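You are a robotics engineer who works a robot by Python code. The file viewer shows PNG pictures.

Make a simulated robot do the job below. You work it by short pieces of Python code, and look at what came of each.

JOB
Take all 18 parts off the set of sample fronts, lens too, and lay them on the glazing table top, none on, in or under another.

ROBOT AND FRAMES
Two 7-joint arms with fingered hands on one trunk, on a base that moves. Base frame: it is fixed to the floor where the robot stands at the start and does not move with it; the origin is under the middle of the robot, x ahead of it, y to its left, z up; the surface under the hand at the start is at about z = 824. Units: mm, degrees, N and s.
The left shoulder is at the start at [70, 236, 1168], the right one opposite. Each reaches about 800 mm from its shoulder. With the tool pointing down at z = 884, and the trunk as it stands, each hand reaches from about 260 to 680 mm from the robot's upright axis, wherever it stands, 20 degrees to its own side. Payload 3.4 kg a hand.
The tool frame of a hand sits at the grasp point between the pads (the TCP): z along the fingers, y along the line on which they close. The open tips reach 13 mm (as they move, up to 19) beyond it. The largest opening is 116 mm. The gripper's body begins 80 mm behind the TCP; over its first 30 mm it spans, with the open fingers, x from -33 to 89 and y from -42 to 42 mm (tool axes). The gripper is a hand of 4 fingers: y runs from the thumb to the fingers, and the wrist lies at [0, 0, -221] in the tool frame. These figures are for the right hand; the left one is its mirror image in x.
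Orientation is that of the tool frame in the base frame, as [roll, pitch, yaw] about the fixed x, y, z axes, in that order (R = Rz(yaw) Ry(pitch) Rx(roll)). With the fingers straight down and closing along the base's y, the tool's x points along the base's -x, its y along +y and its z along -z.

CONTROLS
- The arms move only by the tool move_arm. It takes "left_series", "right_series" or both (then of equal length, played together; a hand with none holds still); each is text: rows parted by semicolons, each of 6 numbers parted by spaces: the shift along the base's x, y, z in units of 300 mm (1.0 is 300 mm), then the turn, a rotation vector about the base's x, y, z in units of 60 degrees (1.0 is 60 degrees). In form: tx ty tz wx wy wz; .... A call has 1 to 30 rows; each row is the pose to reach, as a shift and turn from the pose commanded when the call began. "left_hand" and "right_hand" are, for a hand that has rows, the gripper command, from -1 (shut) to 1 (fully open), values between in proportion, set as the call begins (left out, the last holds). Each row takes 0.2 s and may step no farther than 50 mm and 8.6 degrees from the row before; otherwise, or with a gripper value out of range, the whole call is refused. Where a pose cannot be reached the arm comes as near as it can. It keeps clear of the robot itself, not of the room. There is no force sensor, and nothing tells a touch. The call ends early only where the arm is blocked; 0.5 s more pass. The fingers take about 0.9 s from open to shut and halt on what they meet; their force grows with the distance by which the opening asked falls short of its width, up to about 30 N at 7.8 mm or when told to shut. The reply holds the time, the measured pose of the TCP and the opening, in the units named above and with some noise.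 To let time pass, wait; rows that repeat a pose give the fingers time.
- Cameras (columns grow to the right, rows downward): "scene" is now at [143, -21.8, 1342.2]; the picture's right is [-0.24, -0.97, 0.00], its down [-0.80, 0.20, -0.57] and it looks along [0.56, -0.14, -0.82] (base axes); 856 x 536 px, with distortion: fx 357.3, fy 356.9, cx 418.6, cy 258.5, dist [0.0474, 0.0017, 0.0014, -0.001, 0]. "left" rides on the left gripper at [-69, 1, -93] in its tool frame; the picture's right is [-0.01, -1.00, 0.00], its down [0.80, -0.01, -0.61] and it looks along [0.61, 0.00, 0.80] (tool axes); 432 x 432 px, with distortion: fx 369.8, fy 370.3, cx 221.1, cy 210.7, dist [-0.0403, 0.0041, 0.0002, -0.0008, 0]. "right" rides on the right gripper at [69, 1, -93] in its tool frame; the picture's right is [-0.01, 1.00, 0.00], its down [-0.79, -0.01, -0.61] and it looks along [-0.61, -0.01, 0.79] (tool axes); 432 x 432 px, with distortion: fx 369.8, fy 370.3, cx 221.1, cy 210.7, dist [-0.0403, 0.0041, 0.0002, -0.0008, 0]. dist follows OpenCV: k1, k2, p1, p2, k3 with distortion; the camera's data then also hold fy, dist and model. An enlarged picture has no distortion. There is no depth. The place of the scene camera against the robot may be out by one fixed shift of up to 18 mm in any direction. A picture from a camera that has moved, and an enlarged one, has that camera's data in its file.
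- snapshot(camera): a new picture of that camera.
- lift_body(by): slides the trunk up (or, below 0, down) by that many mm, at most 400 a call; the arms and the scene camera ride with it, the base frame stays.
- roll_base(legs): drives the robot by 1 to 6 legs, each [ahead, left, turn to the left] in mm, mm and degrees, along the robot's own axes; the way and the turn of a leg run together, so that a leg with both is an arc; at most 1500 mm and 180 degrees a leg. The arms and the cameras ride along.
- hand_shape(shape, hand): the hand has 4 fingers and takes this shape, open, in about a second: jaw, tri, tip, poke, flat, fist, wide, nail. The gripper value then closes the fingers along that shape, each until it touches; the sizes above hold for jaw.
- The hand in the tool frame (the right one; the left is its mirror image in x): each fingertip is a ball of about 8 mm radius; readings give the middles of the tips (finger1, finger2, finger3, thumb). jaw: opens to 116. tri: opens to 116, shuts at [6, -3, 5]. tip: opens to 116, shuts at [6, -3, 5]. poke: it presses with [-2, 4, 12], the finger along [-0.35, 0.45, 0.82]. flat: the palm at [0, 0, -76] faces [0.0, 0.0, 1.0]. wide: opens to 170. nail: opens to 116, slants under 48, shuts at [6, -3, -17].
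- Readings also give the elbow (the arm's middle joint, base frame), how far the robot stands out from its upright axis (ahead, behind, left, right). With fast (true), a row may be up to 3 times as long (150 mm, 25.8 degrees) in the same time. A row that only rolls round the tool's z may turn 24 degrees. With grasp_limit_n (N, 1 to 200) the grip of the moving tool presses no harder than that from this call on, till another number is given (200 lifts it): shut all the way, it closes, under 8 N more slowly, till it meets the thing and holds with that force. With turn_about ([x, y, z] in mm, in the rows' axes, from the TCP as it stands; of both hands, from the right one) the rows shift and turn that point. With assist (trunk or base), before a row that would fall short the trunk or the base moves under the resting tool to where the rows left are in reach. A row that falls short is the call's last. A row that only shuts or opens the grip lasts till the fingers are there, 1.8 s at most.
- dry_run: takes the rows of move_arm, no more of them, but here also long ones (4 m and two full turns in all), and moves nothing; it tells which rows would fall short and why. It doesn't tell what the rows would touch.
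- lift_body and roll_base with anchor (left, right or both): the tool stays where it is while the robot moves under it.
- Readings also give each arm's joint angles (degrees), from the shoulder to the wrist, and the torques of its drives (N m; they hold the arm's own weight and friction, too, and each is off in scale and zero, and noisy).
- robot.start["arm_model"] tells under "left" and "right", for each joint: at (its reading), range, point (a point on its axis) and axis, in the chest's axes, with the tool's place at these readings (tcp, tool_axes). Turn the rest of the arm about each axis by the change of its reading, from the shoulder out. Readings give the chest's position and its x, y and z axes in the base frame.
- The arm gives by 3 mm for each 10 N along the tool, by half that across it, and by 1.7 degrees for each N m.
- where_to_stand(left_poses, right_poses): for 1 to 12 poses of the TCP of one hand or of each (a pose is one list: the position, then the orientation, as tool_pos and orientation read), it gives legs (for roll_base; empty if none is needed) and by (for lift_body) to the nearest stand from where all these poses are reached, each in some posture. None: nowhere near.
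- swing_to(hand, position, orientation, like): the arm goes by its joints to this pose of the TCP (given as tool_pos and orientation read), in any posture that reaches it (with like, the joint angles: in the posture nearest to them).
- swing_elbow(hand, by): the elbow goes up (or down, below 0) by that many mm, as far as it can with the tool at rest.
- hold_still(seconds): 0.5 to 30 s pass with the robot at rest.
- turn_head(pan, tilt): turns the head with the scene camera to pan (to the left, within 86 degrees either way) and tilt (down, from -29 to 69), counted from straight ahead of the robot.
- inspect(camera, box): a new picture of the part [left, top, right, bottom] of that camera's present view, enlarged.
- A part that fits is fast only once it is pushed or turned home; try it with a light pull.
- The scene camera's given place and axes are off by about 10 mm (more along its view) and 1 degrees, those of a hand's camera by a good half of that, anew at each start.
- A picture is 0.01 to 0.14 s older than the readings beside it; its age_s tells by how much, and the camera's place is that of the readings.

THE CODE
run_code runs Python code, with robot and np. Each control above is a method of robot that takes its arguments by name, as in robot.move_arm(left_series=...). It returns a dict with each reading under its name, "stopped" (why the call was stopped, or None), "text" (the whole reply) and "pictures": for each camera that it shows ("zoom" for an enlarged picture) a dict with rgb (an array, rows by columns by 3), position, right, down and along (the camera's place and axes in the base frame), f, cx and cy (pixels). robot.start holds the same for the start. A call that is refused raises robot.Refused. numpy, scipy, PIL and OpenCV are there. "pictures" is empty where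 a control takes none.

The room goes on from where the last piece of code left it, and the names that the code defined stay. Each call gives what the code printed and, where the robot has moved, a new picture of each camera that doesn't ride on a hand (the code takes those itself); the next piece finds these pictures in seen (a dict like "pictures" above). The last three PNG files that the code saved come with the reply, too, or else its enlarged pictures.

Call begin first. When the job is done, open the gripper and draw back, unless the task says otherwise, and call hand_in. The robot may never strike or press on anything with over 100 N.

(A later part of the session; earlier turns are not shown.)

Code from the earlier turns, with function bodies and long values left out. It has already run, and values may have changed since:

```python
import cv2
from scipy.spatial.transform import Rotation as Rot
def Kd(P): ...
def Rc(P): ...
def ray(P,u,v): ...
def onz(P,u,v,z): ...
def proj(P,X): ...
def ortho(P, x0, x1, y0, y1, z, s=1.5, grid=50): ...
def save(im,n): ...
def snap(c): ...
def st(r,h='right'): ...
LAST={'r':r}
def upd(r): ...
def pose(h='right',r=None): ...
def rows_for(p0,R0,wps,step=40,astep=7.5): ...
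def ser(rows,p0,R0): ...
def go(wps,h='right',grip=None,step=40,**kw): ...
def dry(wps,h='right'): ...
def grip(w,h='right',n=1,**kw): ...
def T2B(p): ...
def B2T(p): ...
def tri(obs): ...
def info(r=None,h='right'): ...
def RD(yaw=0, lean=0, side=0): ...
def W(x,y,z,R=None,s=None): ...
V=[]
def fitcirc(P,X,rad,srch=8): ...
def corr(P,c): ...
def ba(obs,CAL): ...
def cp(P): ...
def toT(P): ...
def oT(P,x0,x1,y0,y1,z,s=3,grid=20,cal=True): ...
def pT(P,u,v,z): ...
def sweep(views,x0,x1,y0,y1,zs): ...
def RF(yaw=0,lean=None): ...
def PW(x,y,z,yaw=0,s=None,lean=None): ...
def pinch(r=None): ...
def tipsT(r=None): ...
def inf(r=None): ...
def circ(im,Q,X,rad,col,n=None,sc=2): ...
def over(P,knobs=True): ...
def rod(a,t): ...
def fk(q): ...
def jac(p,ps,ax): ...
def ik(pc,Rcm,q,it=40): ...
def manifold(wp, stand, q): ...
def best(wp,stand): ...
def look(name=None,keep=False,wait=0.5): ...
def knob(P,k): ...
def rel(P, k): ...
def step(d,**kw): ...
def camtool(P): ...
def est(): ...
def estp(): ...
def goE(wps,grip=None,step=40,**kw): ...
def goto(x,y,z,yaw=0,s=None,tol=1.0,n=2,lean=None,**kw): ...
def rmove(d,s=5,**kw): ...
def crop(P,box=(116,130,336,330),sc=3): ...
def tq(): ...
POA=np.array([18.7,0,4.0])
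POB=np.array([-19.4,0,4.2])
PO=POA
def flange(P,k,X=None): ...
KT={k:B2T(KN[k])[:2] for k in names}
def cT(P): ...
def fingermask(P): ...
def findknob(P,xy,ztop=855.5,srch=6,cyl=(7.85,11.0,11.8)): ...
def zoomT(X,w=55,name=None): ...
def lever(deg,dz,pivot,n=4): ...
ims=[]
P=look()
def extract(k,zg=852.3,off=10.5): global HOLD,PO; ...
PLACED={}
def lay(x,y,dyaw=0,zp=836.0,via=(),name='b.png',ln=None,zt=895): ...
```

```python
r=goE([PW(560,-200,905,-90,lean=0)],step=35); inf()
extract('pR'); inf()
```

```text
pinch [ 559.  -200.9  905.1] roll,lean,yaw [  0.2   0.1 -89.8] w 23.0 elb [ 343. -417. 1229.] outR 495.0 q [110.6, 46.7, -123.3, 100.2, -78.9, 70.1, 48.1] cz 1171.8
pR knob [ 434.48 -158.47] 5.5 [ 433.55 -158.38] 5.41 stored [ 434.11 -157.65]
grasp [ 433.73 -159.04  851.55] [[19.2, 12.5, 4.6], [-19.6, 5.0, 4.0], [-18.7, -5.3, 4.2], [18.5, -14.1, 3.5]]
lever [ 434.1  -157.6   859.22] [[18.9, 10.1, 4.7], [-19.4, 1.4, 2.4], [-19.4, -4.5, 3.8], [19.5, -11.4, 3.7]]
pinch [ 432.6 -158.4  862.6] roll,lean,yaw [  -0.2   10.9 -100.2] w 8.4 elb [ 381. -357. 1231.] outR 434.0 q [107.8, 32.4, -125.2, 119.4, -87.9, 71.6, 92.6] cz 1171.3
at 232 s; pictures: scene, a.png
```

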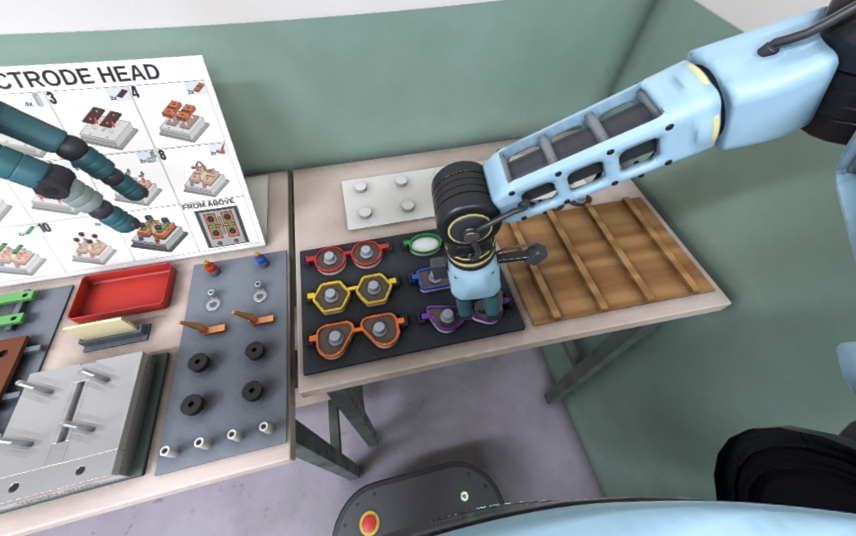

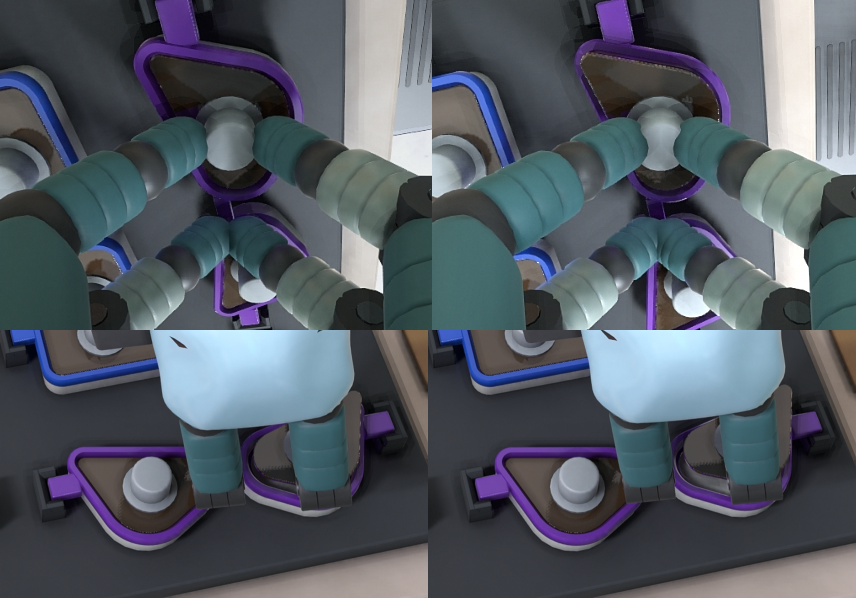

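```python
from scipy import ndimage as ndi
def outline(k,views):
    xy=KT[k]; M=None; ims=[]
    for i in views:
        kk,_=findknob(V[i],xy)
        im=oT(V[i],kk[0]-36,kk[0]+36,kk[1]-36,kk[1]+36,842.2,5,0); ims.append(im)
        hsv=cv2.cvtColor(im,cv2.COLOR_RGB2HSV).astype(int)
        rim=(hsv[...,1]>150)
        lab,_=ndi.label(ndi.binary_erosion(~rim,iterations=2)); m=ndi.binary_dilation(ndi.binary_fill_holes(lab==lab[180,180]),iterations=2)
        if m[0].any() or m[:,0].any() or m[-1].any(): continue
        M=m if M is None else M|m
    c=cv2.convexHull(np.argwhere(M).astype(np.int32))[:,0]
    return (180-c)/5.,ims
OL={};allim=[]
for k,vs in dict(pR=[0,14],pL=[0],oR=[1],oL=[1],yR=[1,2],rR=[7],bR=[0,4]).items():
    try:
        o,ims=outline(k,vs); OL[k]=o
        best_=min((np.ptp(Rot.from_euler('z',a,degrees=True).apply(np.c_[o,0*o[:,0]])[:,0]),a) for a in range(-90,91))
        ro=Rot.from_euler('z',best_[1],degrees=True).apply(np.c_[o,0*o[:,0]])
        print(k,'asis',o.min(0),o.max(0),'minw',best_,ro.min(0)[:2],ro.max(0)[:2])
        im=ims[0].copy(); cv2.polylines(im,[(180-o*5)[:,::-1].astype(np.int32)],True,(0,255,255),1); allim.append(im)
    except Exception as ex: print(k,ex)
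save(np.hstack(allim[:5]),'a.png')
```

```text
pR asis [-19.  -26.2] [19.4 24.2] minw (np.float64(33.954321977509494), -13) [-19.47 -29.34] [14.48 23.71]
pL asis [-18.8 -23.8] [19.4 26.2] minw (np.float64(33.75985709847336), 12) [-19.36 -23.86] [14.4  29.01]
oR asis [-22.8 -25. ] [21.2 24. ] minw (np.float64(43.26272263124818), 56) [-14.97 -25.97] [28.29 27.44]
oL asis [-22.8 -23.4] [21.  25.2] minw (np.float64(43.341489818622726), -52) [-14.81 -27.78] [28.54 26.14]
yR asis [-22.6 -25.2] [23.4 25.6] minw (np.float64(45.967811070620655), 60) [-22.97 -25.61] [23. 26.]
rR asis [-22.6 -22.4] [21.8 22.4] minw (np.float64(44.26488450227788), -45) [-22.34 -21.92] [21.92 22.63]
bR asis [-16.4 -25.6] [19.  25.6] minw (np.float64(35.4), 0) [-16.4 -25.6] [19.  25.6]
at 232 s; pictures: a.png
```

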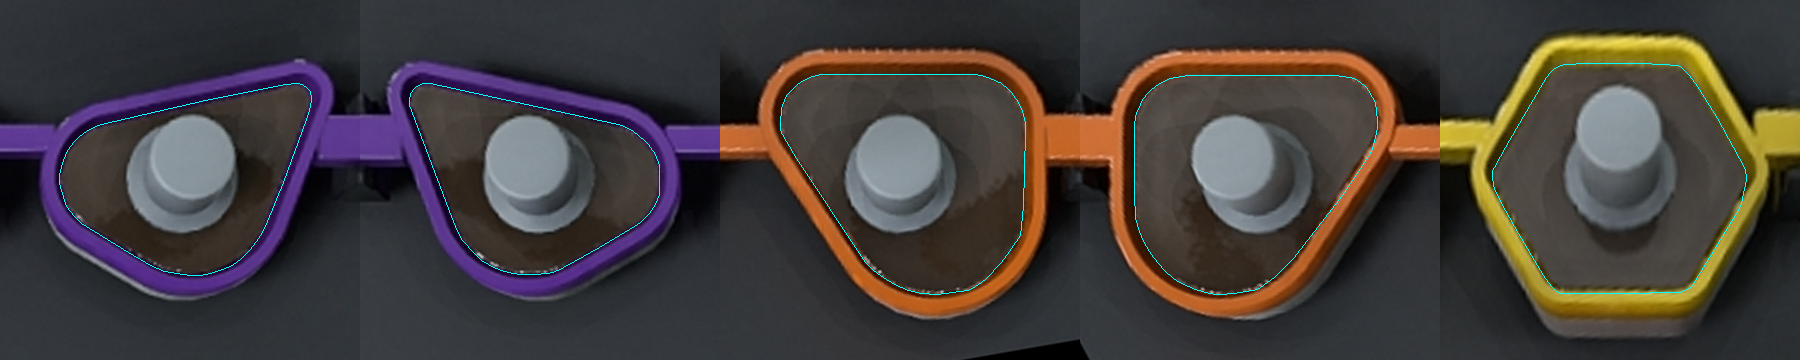

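```python
lay(639.0,-301.5,dyaw=-12.5,via=[(560,-200,895,-105)])
r=goE([PW(560,-170,905,-90,lean=0)],step=35); inf()
extract('pL'); inf()
```

```text
pinch [ 638.5 -301.   895.2] roll,lean,yaw [   0.1   -1.9 -112.9] w 8.4 elb [ 363. -396. 1201.] outR 471.0 q [101.5, 41.5, -118.2, 71.4, -73.7, 72.1, 48.8] cz 1169.4
down [ 639.52 -301.52  835.35]
open [ 639.06 -302.51  835.73]
lies at [ 640.49 -303.31] 6.14
pinch [ 560.5 -167.5  905.7] roll,lean,yaw [  0.   -0.1 -89.9] w 20.6 elb [ 374. -378. 1226.] outR 455.0 q [105.1, 37.0, -116.9, 97.3, -79.9, 70.9, 56.4] cz 1177.4
pL knob [433.7  -92.65] 6.86 [433.76 -93.02] 6.46 stored [434.22 -92.16]
grasp [433.37 -92.97 852.14] [[19.0, 7.2, 3.4], [-18.9, 13.0, 4.4], [-19.2, -13.3, 4.4], [19.2, -3.7, 2.2]]
lever [433.23 -92.99 860.54] [[19.0, 7.2, 3.4], [-18.9, 13.0, 4.4], [-19.2, -13.3, 4.4], [19.2, -3.7, 2.2]]
pinch [432.3 -93.  863.1] roll,lean,yaw [  0.4 -10.9 -79.6] w 4.2 elb [ 347. -421. 1204.] outR 493.0 q [103.3, 47.4, -122.1, 124.4, -90.4, 56.5, 63.4] cz 1172.6
at 259 s; pictures: scene, b.png, a.png
```

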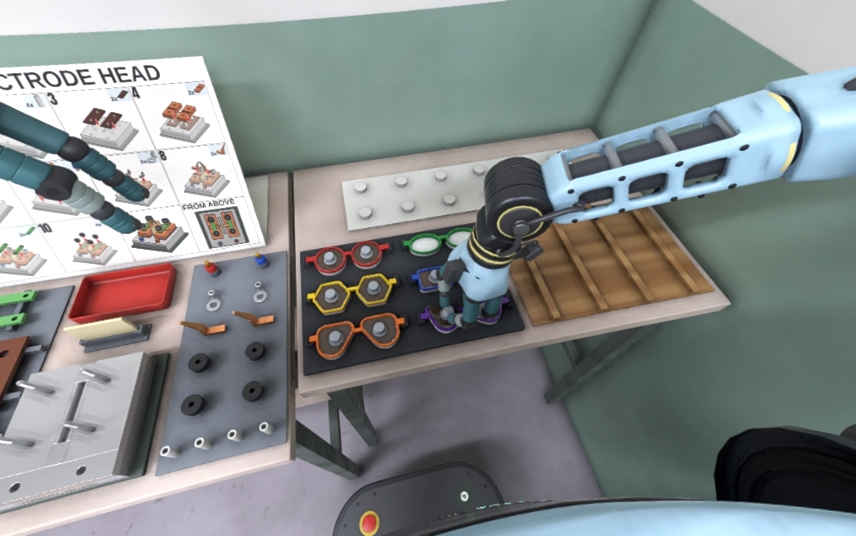

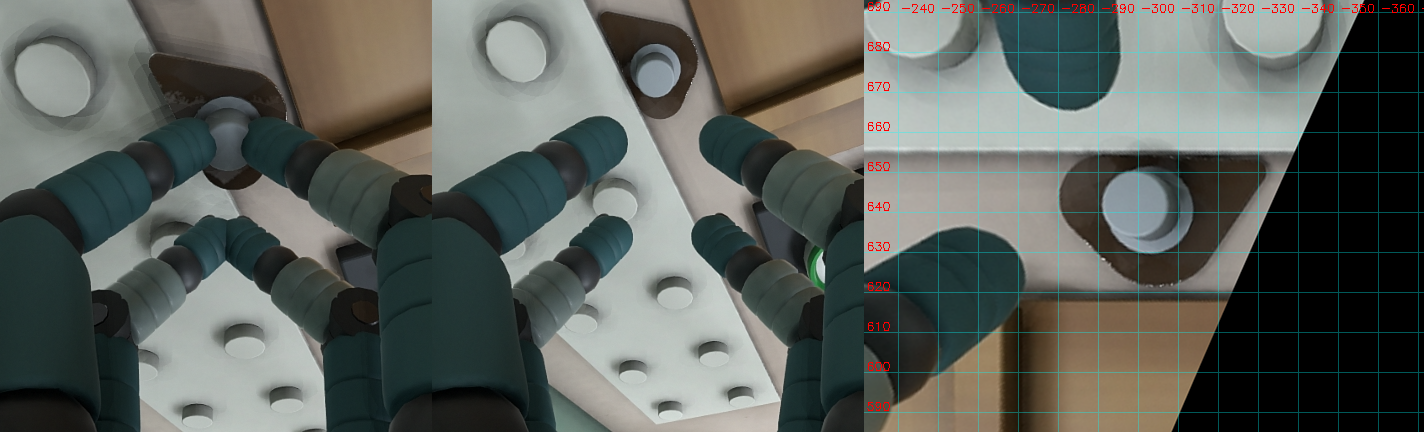

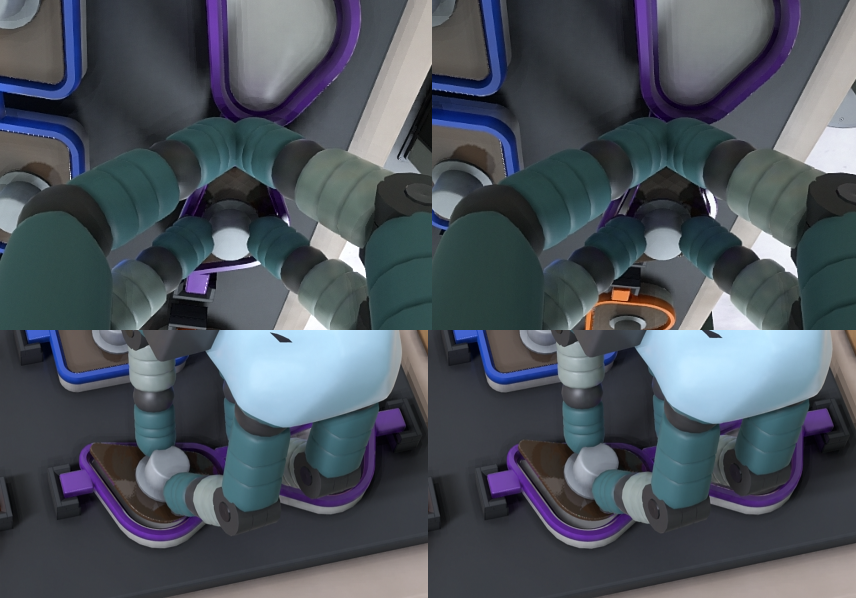

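```python
lay(638.0,-241,dyaw=12,via=[(540,-140,895,-75)])
extract('bR'); inf()
```

```text
pinch [ 636.8 -241.5  893.9] roll,lean,yaw [  0.1   1.8 -67.7] w 4.2 elb [ 373. -379. 1201.] outR 458.0 q [100.5, 38.0, -116.9, 72.5, -77.3, 73.4, 9.2] cz 1172.0
down [ 638.51 -239.46  836.59]
open [ 638.48 -239.5   836.41]
lies at [ 637.71 -242.15] 6.44
bR knob [ 508.81 -159.28] 6.32 [ 506.79 -158.89] 5.24 stored [ 507.55 -158.79]
grasp [ 508.36 -160.93  852.03] [[19.1, 12.8, 3.9], [-18.3, 4.9, 2.6], [-18.5, -5.3, 2.6], [19.5, -12.5, 4.0]]
lever [ 508.39 -158.72  858.97] [[19.1, 12.8, 3.9], [-18.3, 4.9, 2.6], [-18.5, -5.3, 2.6], [19.5, -12.5, 4.0]]
pinch [ 509.5 -158.4  863.7] roll,lean,yaw [  -0.    11.  -100.8] w 8.3 elb [ 390. -339. 1220.] outR 417.0 q [103.9, 28.4, -122.7, 101.7, -84.5, 73.0, 80.1] cz 1174.8
at 285 s; pictures: scene, b.png, a.png
```

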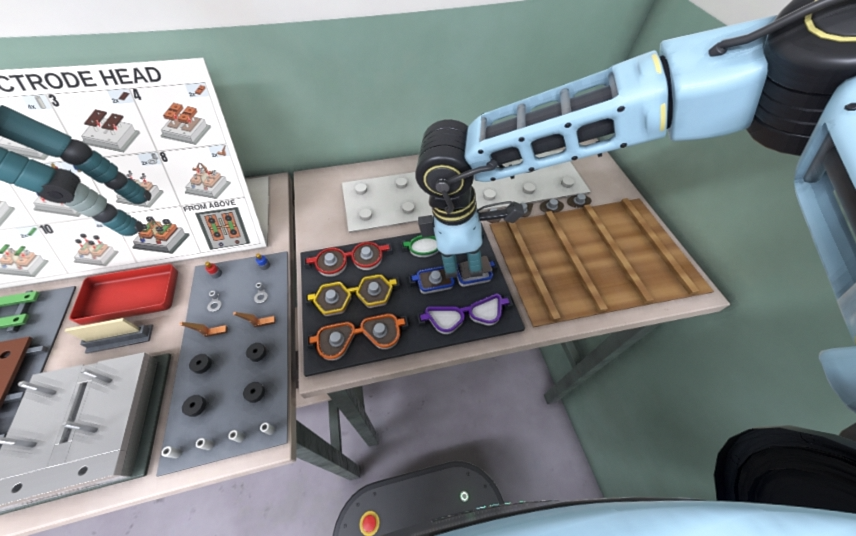

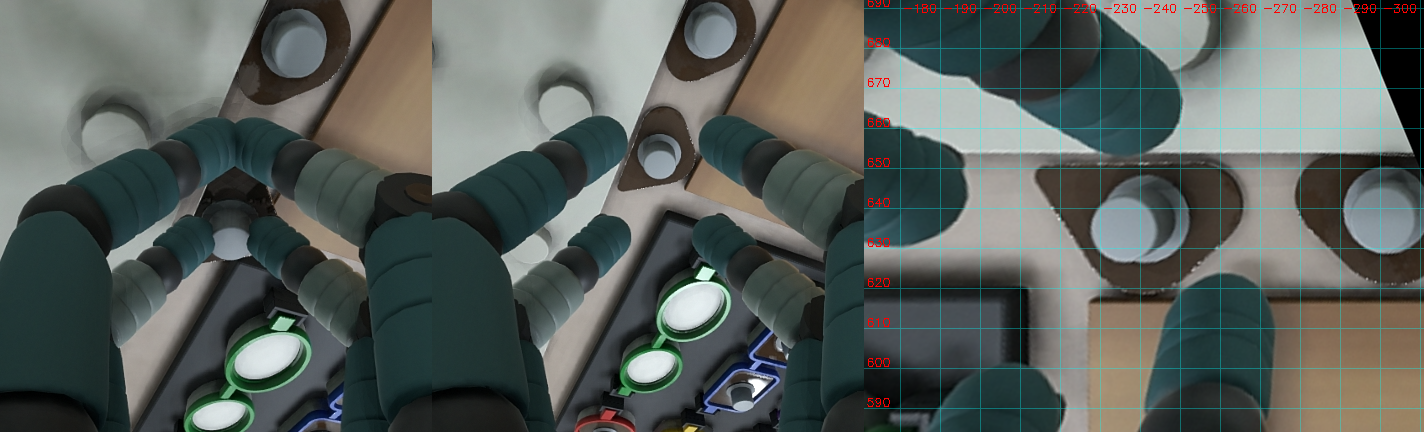

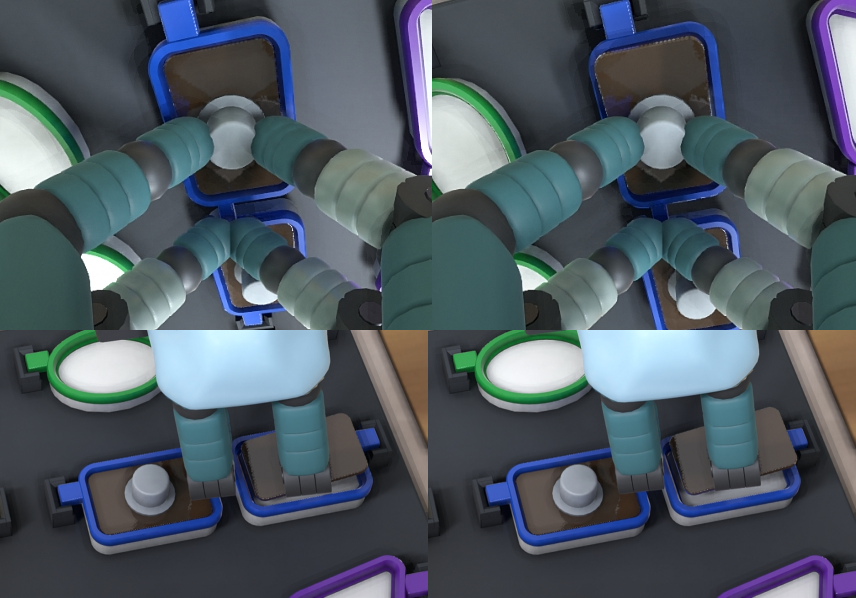

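```python
lay(637.3,-122,zp=837.3)
extract('bL'); inf()
```

```text
pinch [ 635.8 -121.3  894.2] roll,lean,yaw [   0.1   -1.9 -100.4] w 8.3 elb [ 411. -302. 1197.] outR 381.0 q [98.2, 20.1, -113.5, 68.7, -73.9, 72.1, 55.5] cz 1172.9
down [ 638.03 -121.21  837.71]
open [ 638.83 -120.98  838.69]
lies at [ 638.46 -121.86] 6.1
bL knob [508.5  -92.65] 7.02 [508.89 -92.13] 6.77 stored [507.57 -91.27]
grasp [508.41 -92.38 851.8 ] [[18.9, 6.0, 3.8], [-18.3, 20.3, 5.1], [-18.3, -10.9, 3.8], [19.1, -3.8, 2.3]]
lever [511.07 -93.42 860.01] [[19.7, 6.0, 3.3], [-18.3, 9.7, 2.8], [-18.7, -4.9, 2.8], [19.1, -3.8, 2.3]]
pinch [509.2 -94.3 863.1] roll,lean,yaw [  0.1 -10.7 -79.7] w 3.7 elb [ 365. -392. 1197.] outR 469.0 q [96.9, 41.1, -116.2, 105.1, -83.2, 59.2, 50.0] cz 1183.9
at 309 s; pictures: scene, b.png, a.png
```

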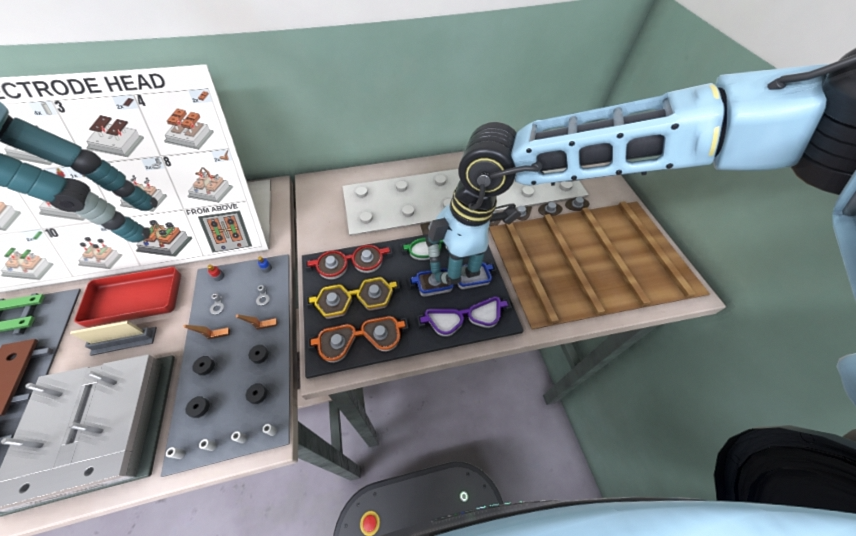

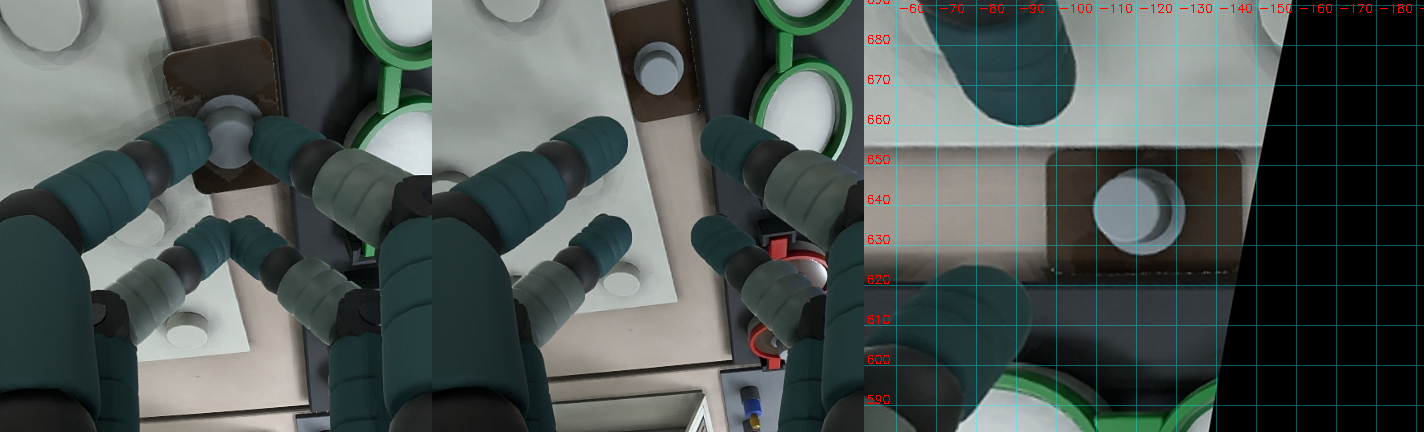

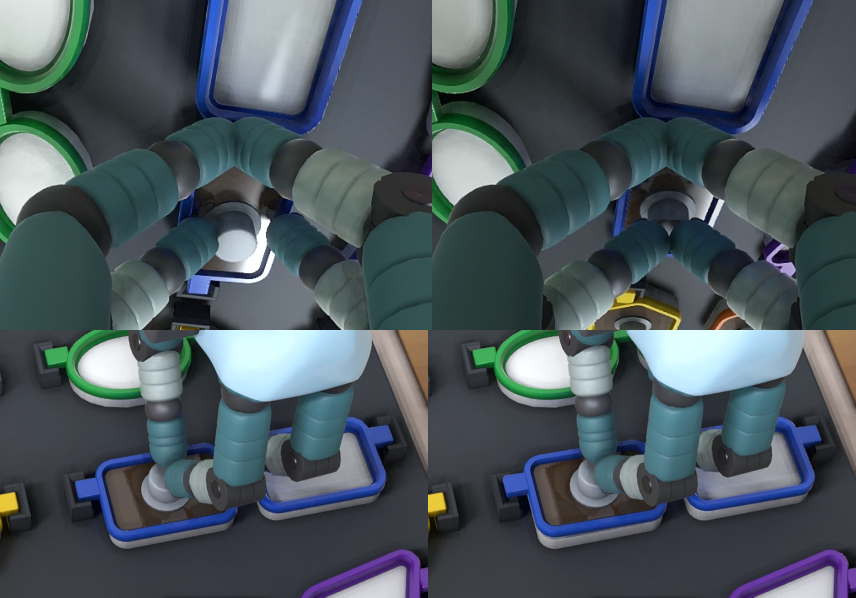

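```python
rmove([0,0,25],s=8)
def extract(k,zg=852.5,off=10.5,op=22):
    global PO,HOLD
    sg=1 if k[1]=='R' else -1
    PO=POA if sg>0 else POB; piv=POB if sg>0 else POA; idx=(0,3) if sg>0 else (1,2)
    yaw=-90-off*sg; ln=-2*sg; xy=KT[k]
    e=estp()
    r=goE([PW(xy[0],xy[1],max(895,min(e[2],920)),yaw,lean=ln),PW(xy[0],xy[1],882,yaw,lean=ln)],grip=op/58-1,step=35)
    if r['stopped']: raise Exception('stopped')
    P=look(); xy1,s1=findknob(P,xy)
    goto(xy1[0],xy1[1],867,yaw,lean=ln,s=8,n=1); P=look(); xy2,s2=findknob(P,xy1,srch=4)
    print(k,'knob',xy1,s1,xy2,s2,'stored',xy,LAST['r']['right_grip_width'])
    if np.linalg.norm(xy2-xy1)>3 or min(s1,s2)<3.5:
        save(cv2.resize(P['rgb'],None,fx=2,fy=2),'a.png'); raise Exception('unsure')
    xy2=0.4*xy1+0.6*xy2
    goto(xy2[0],xy2[1],zg,yaw,lean=ln,s=4,n=1,tol=1.3)
    grip(0,n=2,grasp_limit_n=15); A=look(); e=estp(); T=np.array(LAST['r']['right_fingertips']); print('grasp',e,T.tolist())
    if not (23<T[idx[0],1]-T[idx[1],1]<29.5 and abs(T[idx[0],1]+T[idx[1],1])<5):
        save(cv2.resize(A['rgb'],None,fx=2,fy=2),'a.png'); raise Exception('bad grasp')
    lever(5*sg,-1.5,piv); lever(8*sg,0,piv,6); B=look(); print('lever',estp(),LAST['r']['right_fingertips'])
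    Q=zoomT([xy[0]-10,xy[1]+30*sg,860])
    rmove([0,0,5],s=2.5); Q2=zoomT([xy[0]-10,xy[1]+30*sg,860])
    save(np.vstack([np.hstack([A['rgb'],B['rgb']])[:330,:856],cv2.resize(np.hstack([Q['rgb'],Q2['rgb']]),(856,268),interpolation=cv2.INTER_AREA)]),'a.png')
    HOLD=dict(k=k,yaw=yaw,ln=ln,zg=e[2],xy=xy2)
extract('bL',zg=853,op=20.5); inf()
```

```text
bL knob [511.47 -90.9 ] 2.98 [512.09 -94.67] 2.99 stored [507.57 -91.27] 21.1
Traceback (most recent call last):
  File "code43", line 26, in <module>
    extract('bL',zg=853,op=20.5); inf()
    ~~~~~~~^^^^^^^^^^^^^^^^^^^^^
  File "code43", line 15, in extract
    save(cv2.resize(P['rgb'],None,fx=2,fy=2),'a.png'); raise Exception('unsure')
                                                       ^^^^^^^^^^^^^^^^^^^^^^^^^
Exception: unsure
at 314 s; pictures: scene, a.png
```

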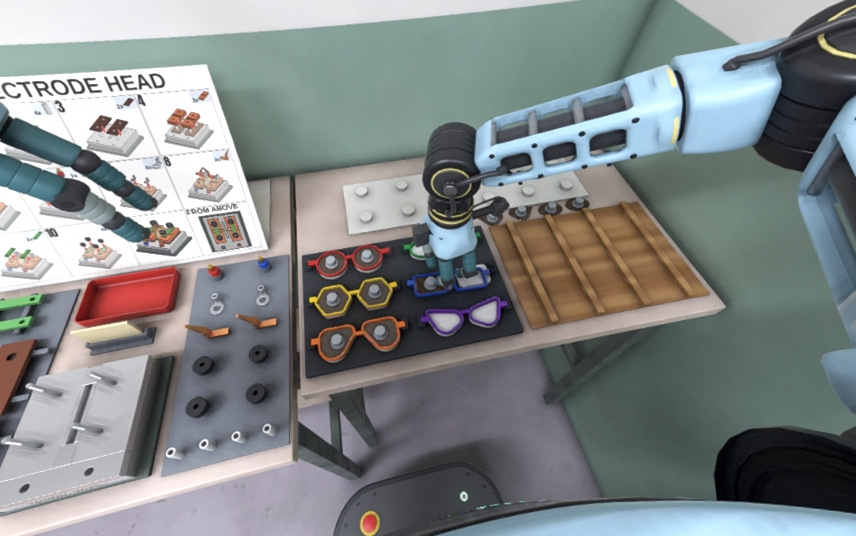

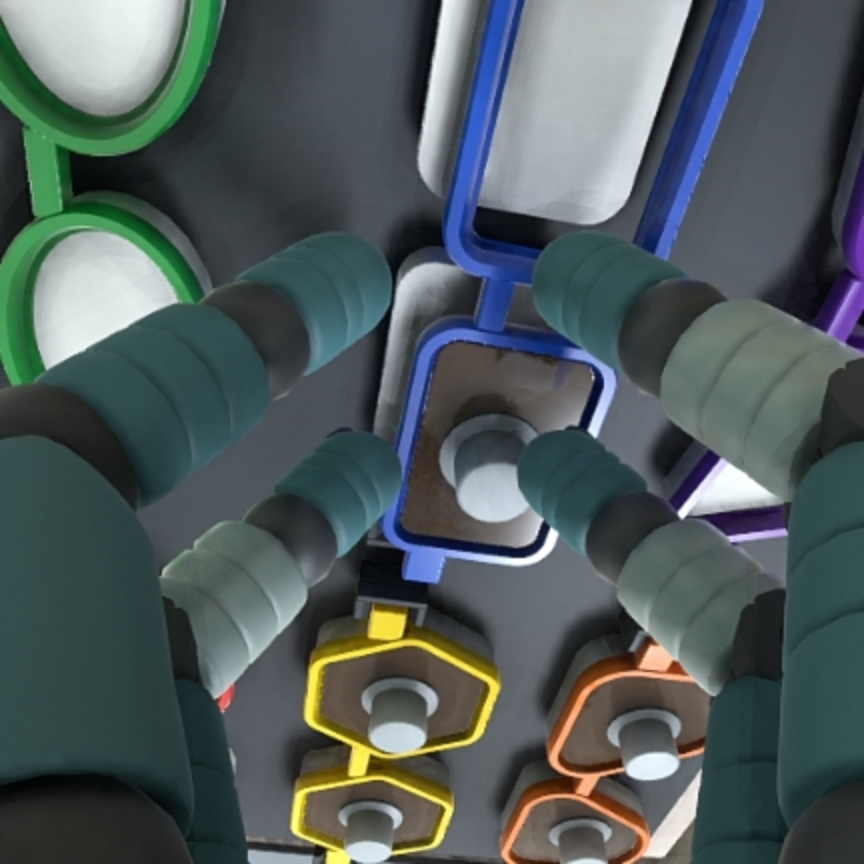

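```python
rmove([0,0,30],s=10)
r=goE([PW(500,-110,915,-90,lean=0)],grip=70/58-1); PA=look()
r=goE([PW(520,-110,915,0,lean=20)]); PB=look(); inf()
r=goE([PW(600,-200,940,0,lean=10)]); Q=zoomT([500,-125,850],w=45,name='b.png')
save(np.hstack([oT(PA,460,550,-210,-40,851,4,10),oT(PB,460,550,-210,-40,851,4,10)]),'a.png')
```

```text
pinch [ 519.8 -110.7  914.9] roll,lean,yaw [ 0.  20.  -0.2] w 69.7 elb [ 367. -376. 1254.] outR 451.0 q [111.8, 36.5, -121.7, 119.2, -105.0, 63.1, -3.3] cz 1181.7
at 322 s; pictures: scene, b.png, a.png
```

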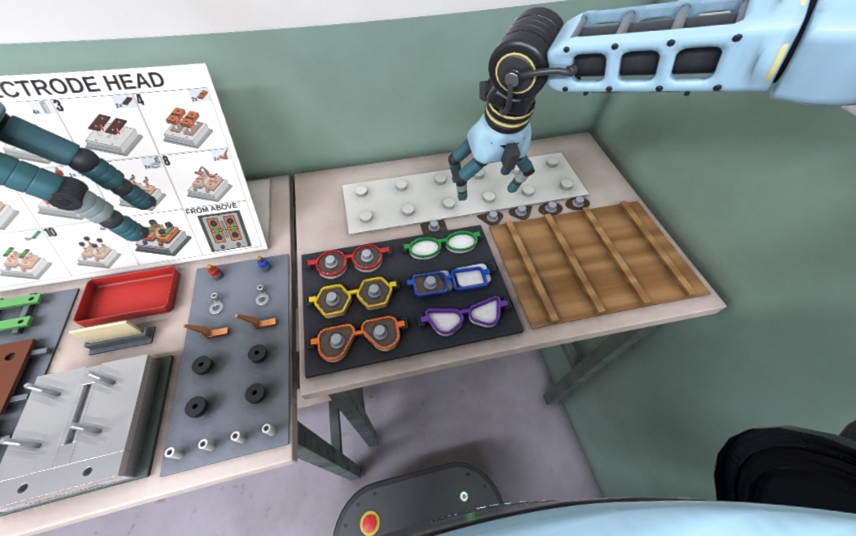

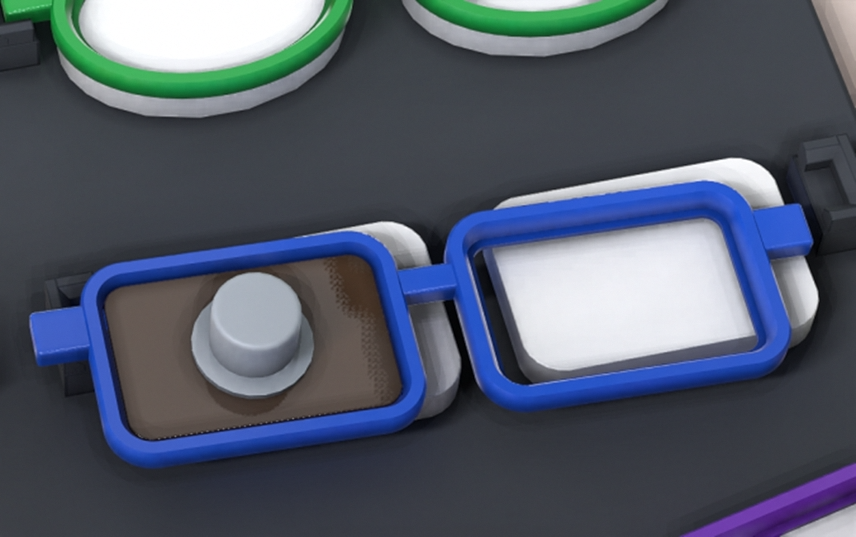

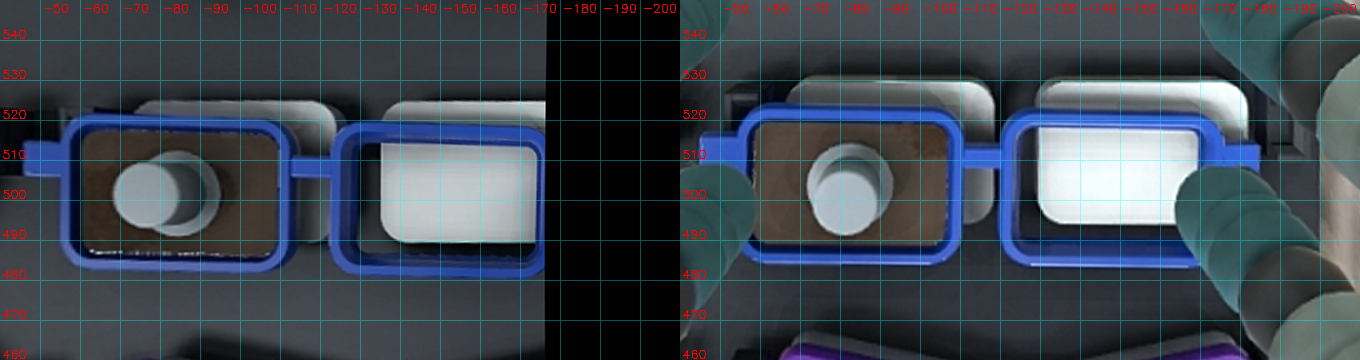

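```python
for zt in (855.5,857,858.5,860,861.5):
    print(zt,findknob(PA,[502,-83],zt,8),findknob(PB,[502,-83],zt,8))
save(np.hstack([oT(PA,470,540,-200,-35,847,6,5),]),'a.png')
save(np.hstack([oT(PB,470,540,-200,-35,847,6,5),]),'b.png')
```

```text
855.5 (array([501.49, -79.55]), np.float64(7.12)) (array([501.03, -81.66]), np.float64(7.17))
857 (array([501.49, -80.54]), np.float64(7.1)) (array([501.49, -81.86]), np.float64(7.18))
858.5 (array([501.49, -81.66]), np.float64(6.99)) (array([502.12, -81.99]), np.float64(7.12))
860 (array([501.49, -82.75]), np.float64(6.78)) (array([502.68, -82.19]), np.float64(7.02))
861.5 (array([501.49, -83.74]), np.float64(6.5)) (array([503.14, -82.42]), np.float64(6.85))
at 322 s; pictures: a.png, b.png
```

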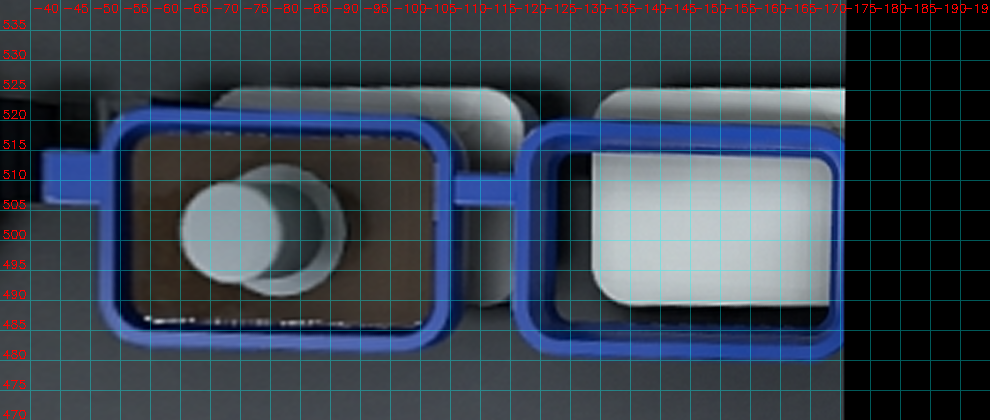

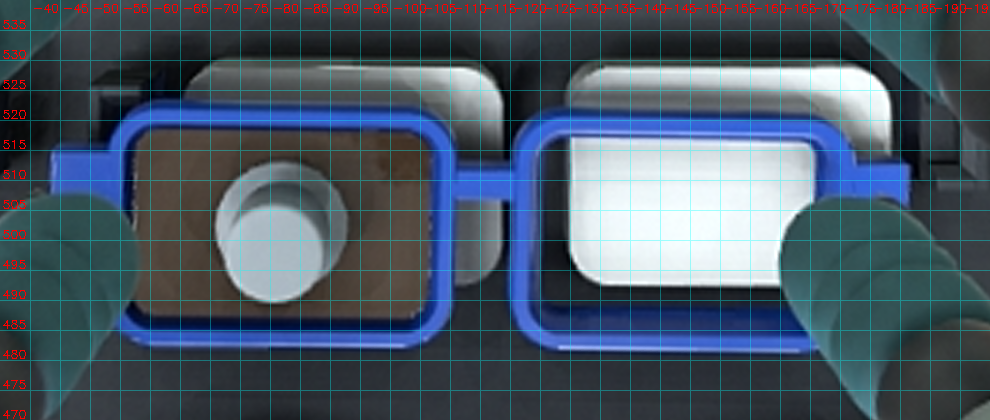

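```python
PO=POB
r=goE([PW(502,-82,915,-79.5,lean=3),PW(502,-82,884,-79.5,lean=3)],grip=21/58-1,step=35)
P=look(); xy1,s=findknob(P,[501.8,-81.9],858.7); print(xy1,s)
goto(xy1[0],xy1[1],870,-79.5,lean=3,s=8,n=1); P=look(); xy2,s=findknob(P,xy1,858.7,4); print(xy2,s)
xy2=(xy1+xy2)/2
goto(xy2[0],xy2[1],856,-79.5,lean=3,s=4,n=1)
grip(0,n=2,grasp_limit_n=15); A=look(); e=estp(); print(e,LAST['r']['right_fingertips'])
rmove([0,0,8],s=2); B=look(); Q=zoomT([500,-115,855],w=45,name='b.png')
save(np.hstack([A['rgb'],B['rgb']]),'a.png')
```

```text
[501.94 -82.95] 6.52
[501.37 -81.77] 6.4
[501.84 -82.68 855.3 ] [[18.9, 5.0, 3.3], [-19.1, 15.6, 3.8], [-20.0, -11.1, 4.4], [19.1, -5.3, 3.5]]
at 332 s; pictures: scene, b.png, a.png
```

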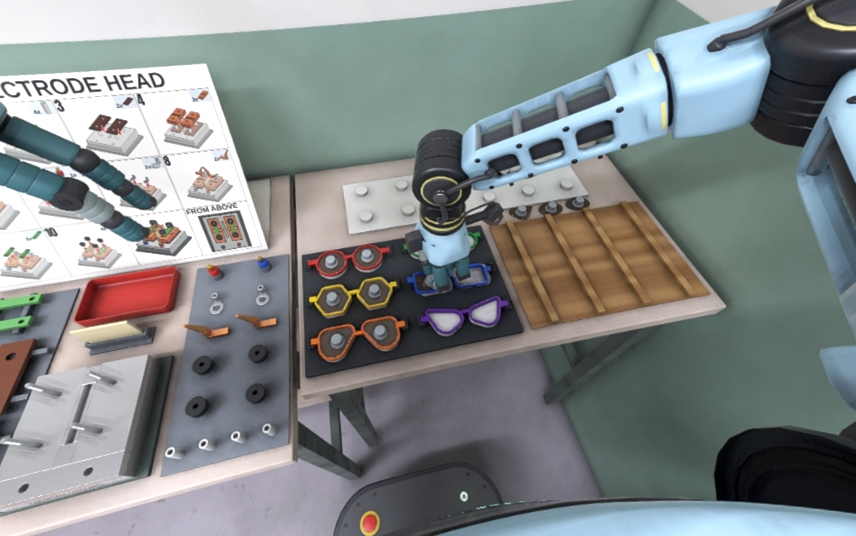

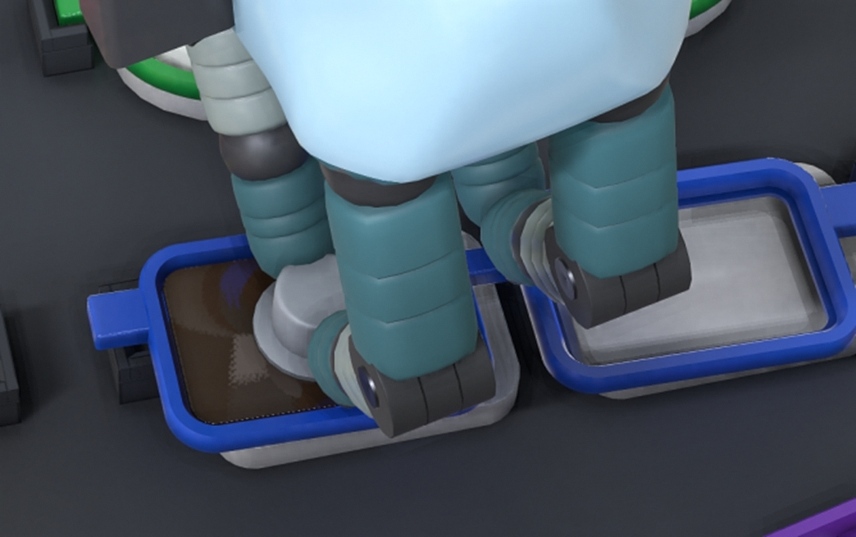

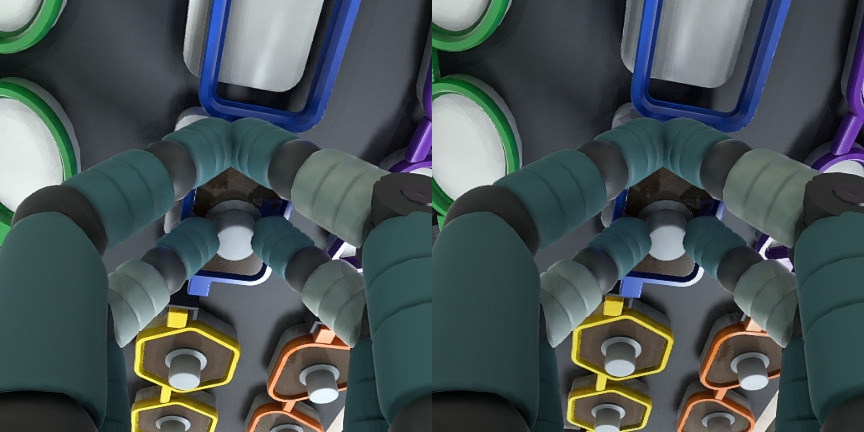

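```python
goto(510,-91.8,860,-78.1,lean=4,s=3); P=look(); e=estp(); print(e,LAST['r']['right_fingertips'])
save(np.vstack([oT(P,475,540,-175,-35,e[2]-7,6,5),oT(P,475,540,-175,-35,838.5,6,5)]),'a.png'); Q=zoomT([505,-115,850],w=45,name='b.png')
```

```text
[509.02 -93.14 860.81] [[18.9, 5.0, 3.3], [-19.1, 15.6, 3.8], [-20.0, -11.1, 4.4], [19.1, -5.3, 3.5]]
at 335 s; pictures: scene, a.png, b.png
```

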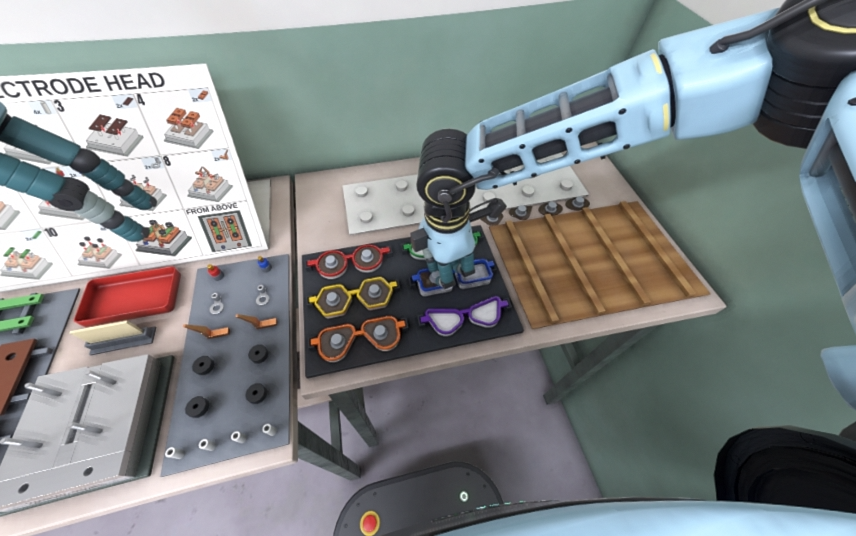

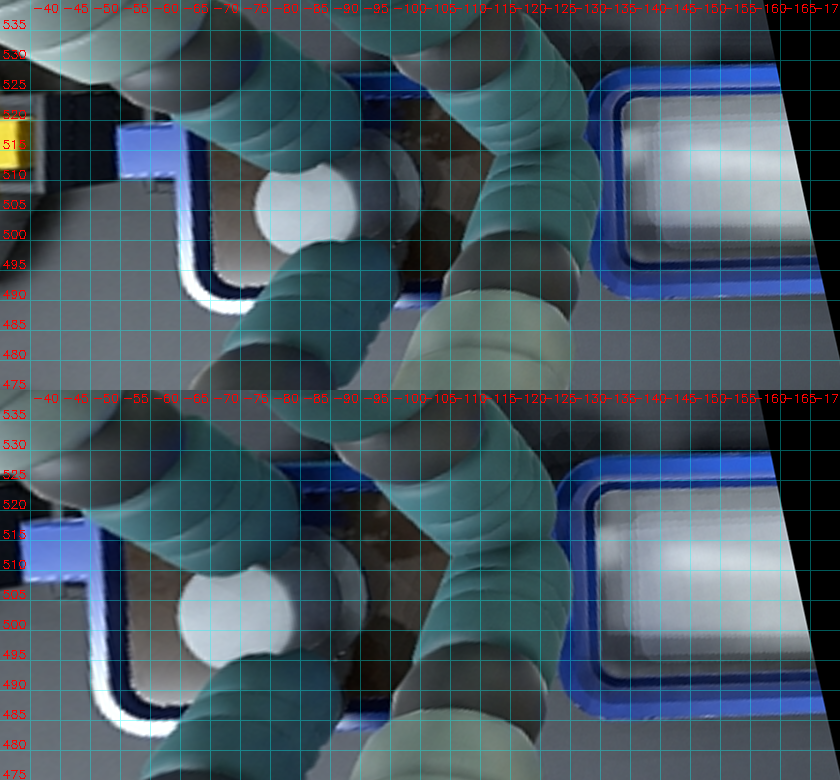

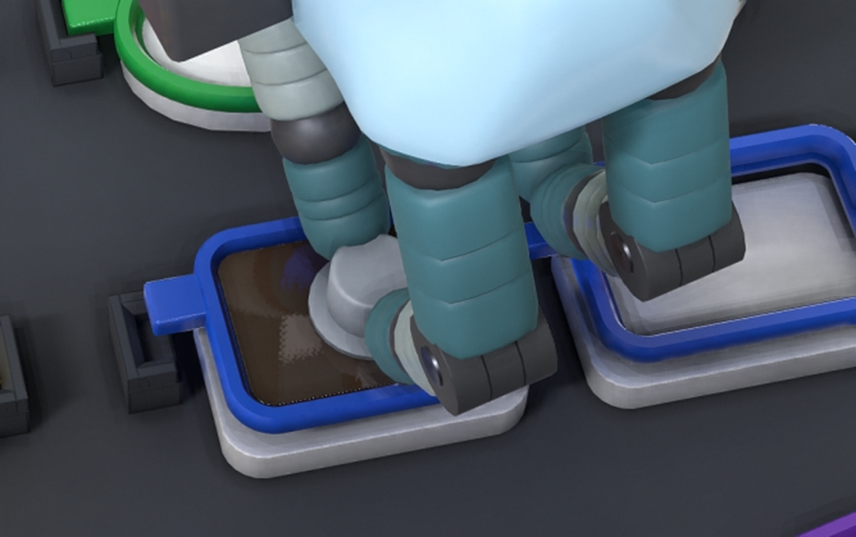

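```python
goto(509.6,-92.2,857,-79.6,lean=4,s=2,n=1); goto(509.6,-92.2,852.8,-79.6,lean=4,s=1.5,n=0); print(estp())
grip(20.5,n=2); rmove([0,0,12],s=3); rmove([0,0,20],s=10); P=look(); print(findknob(P,KT['bL']),KT['bL'])
Q=zoomT([505,-125,845],w=45,name='b.png'); save(oT(P,475,540,-175,-35,845,6,5),'a.png')
```

```text
[508.45 -92.43 853.15]
(array([508.6 , -91.56]), np.float64(7.14)) [507.57 -91.27]
at 341 s; pictures: scene, b.png, a.png
```

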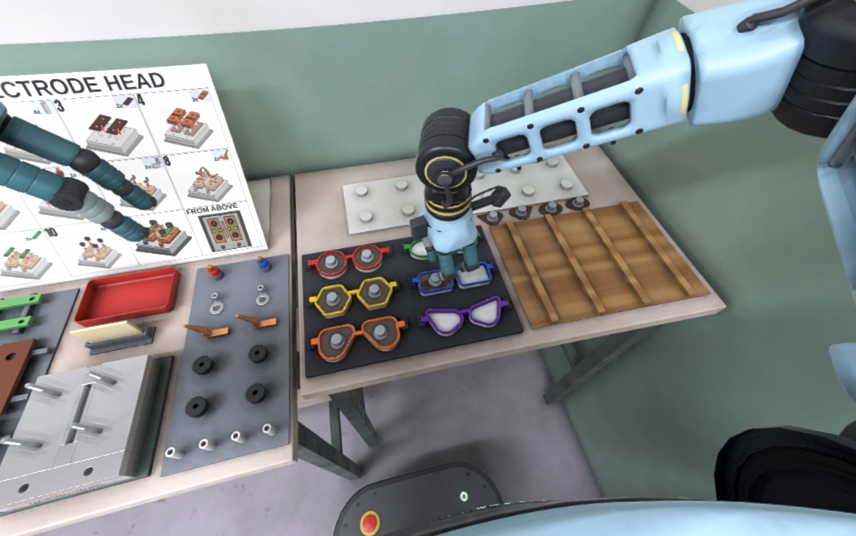

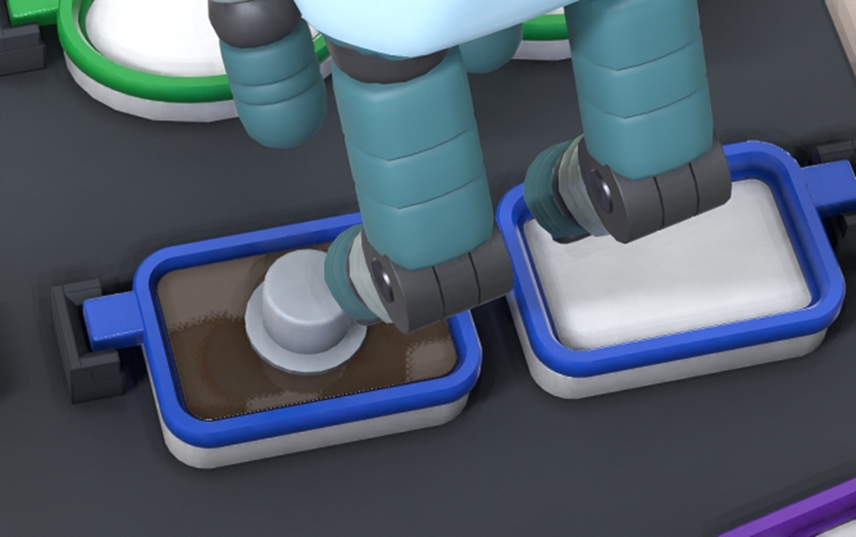

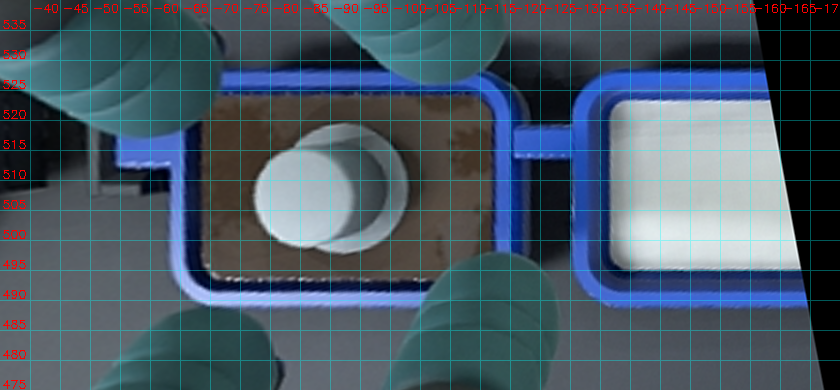

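```python
extract('bL',zg=853,op=20.5); inf()
```

```text
bL knob [507.84 -93.21] 6.36 [507.9  -92.49] 6.34 stored [507.57 -91.27] 19.8
grasp [506.94 -92.54 850.86] [[19.3, 5.4, 2.2], [-19.2, 11.8, 4.6], [-19.5, -12.4, 3.8], [18.4, -5.0, 3.1]]
lever [507.46 -94.   859.85] [[19.3, 5.4, 2.2], [-19.2, 11.8, 4.6], [-18.7, -13.9, 4.7], [20.0, -5.9, 2.6]]
pinch [505.9 -92.9 863.9] roll,lean,yaw [  0.5 -11.1 -79.6] w 4.8 elb [ 366. -389. 1214.] outR 465.0 q [103.1, 39.5, -123.1, 106.4, -79.2, 54.7, 49.5] cz 1178.7
at 352 s; pictures: scene, a.png
```

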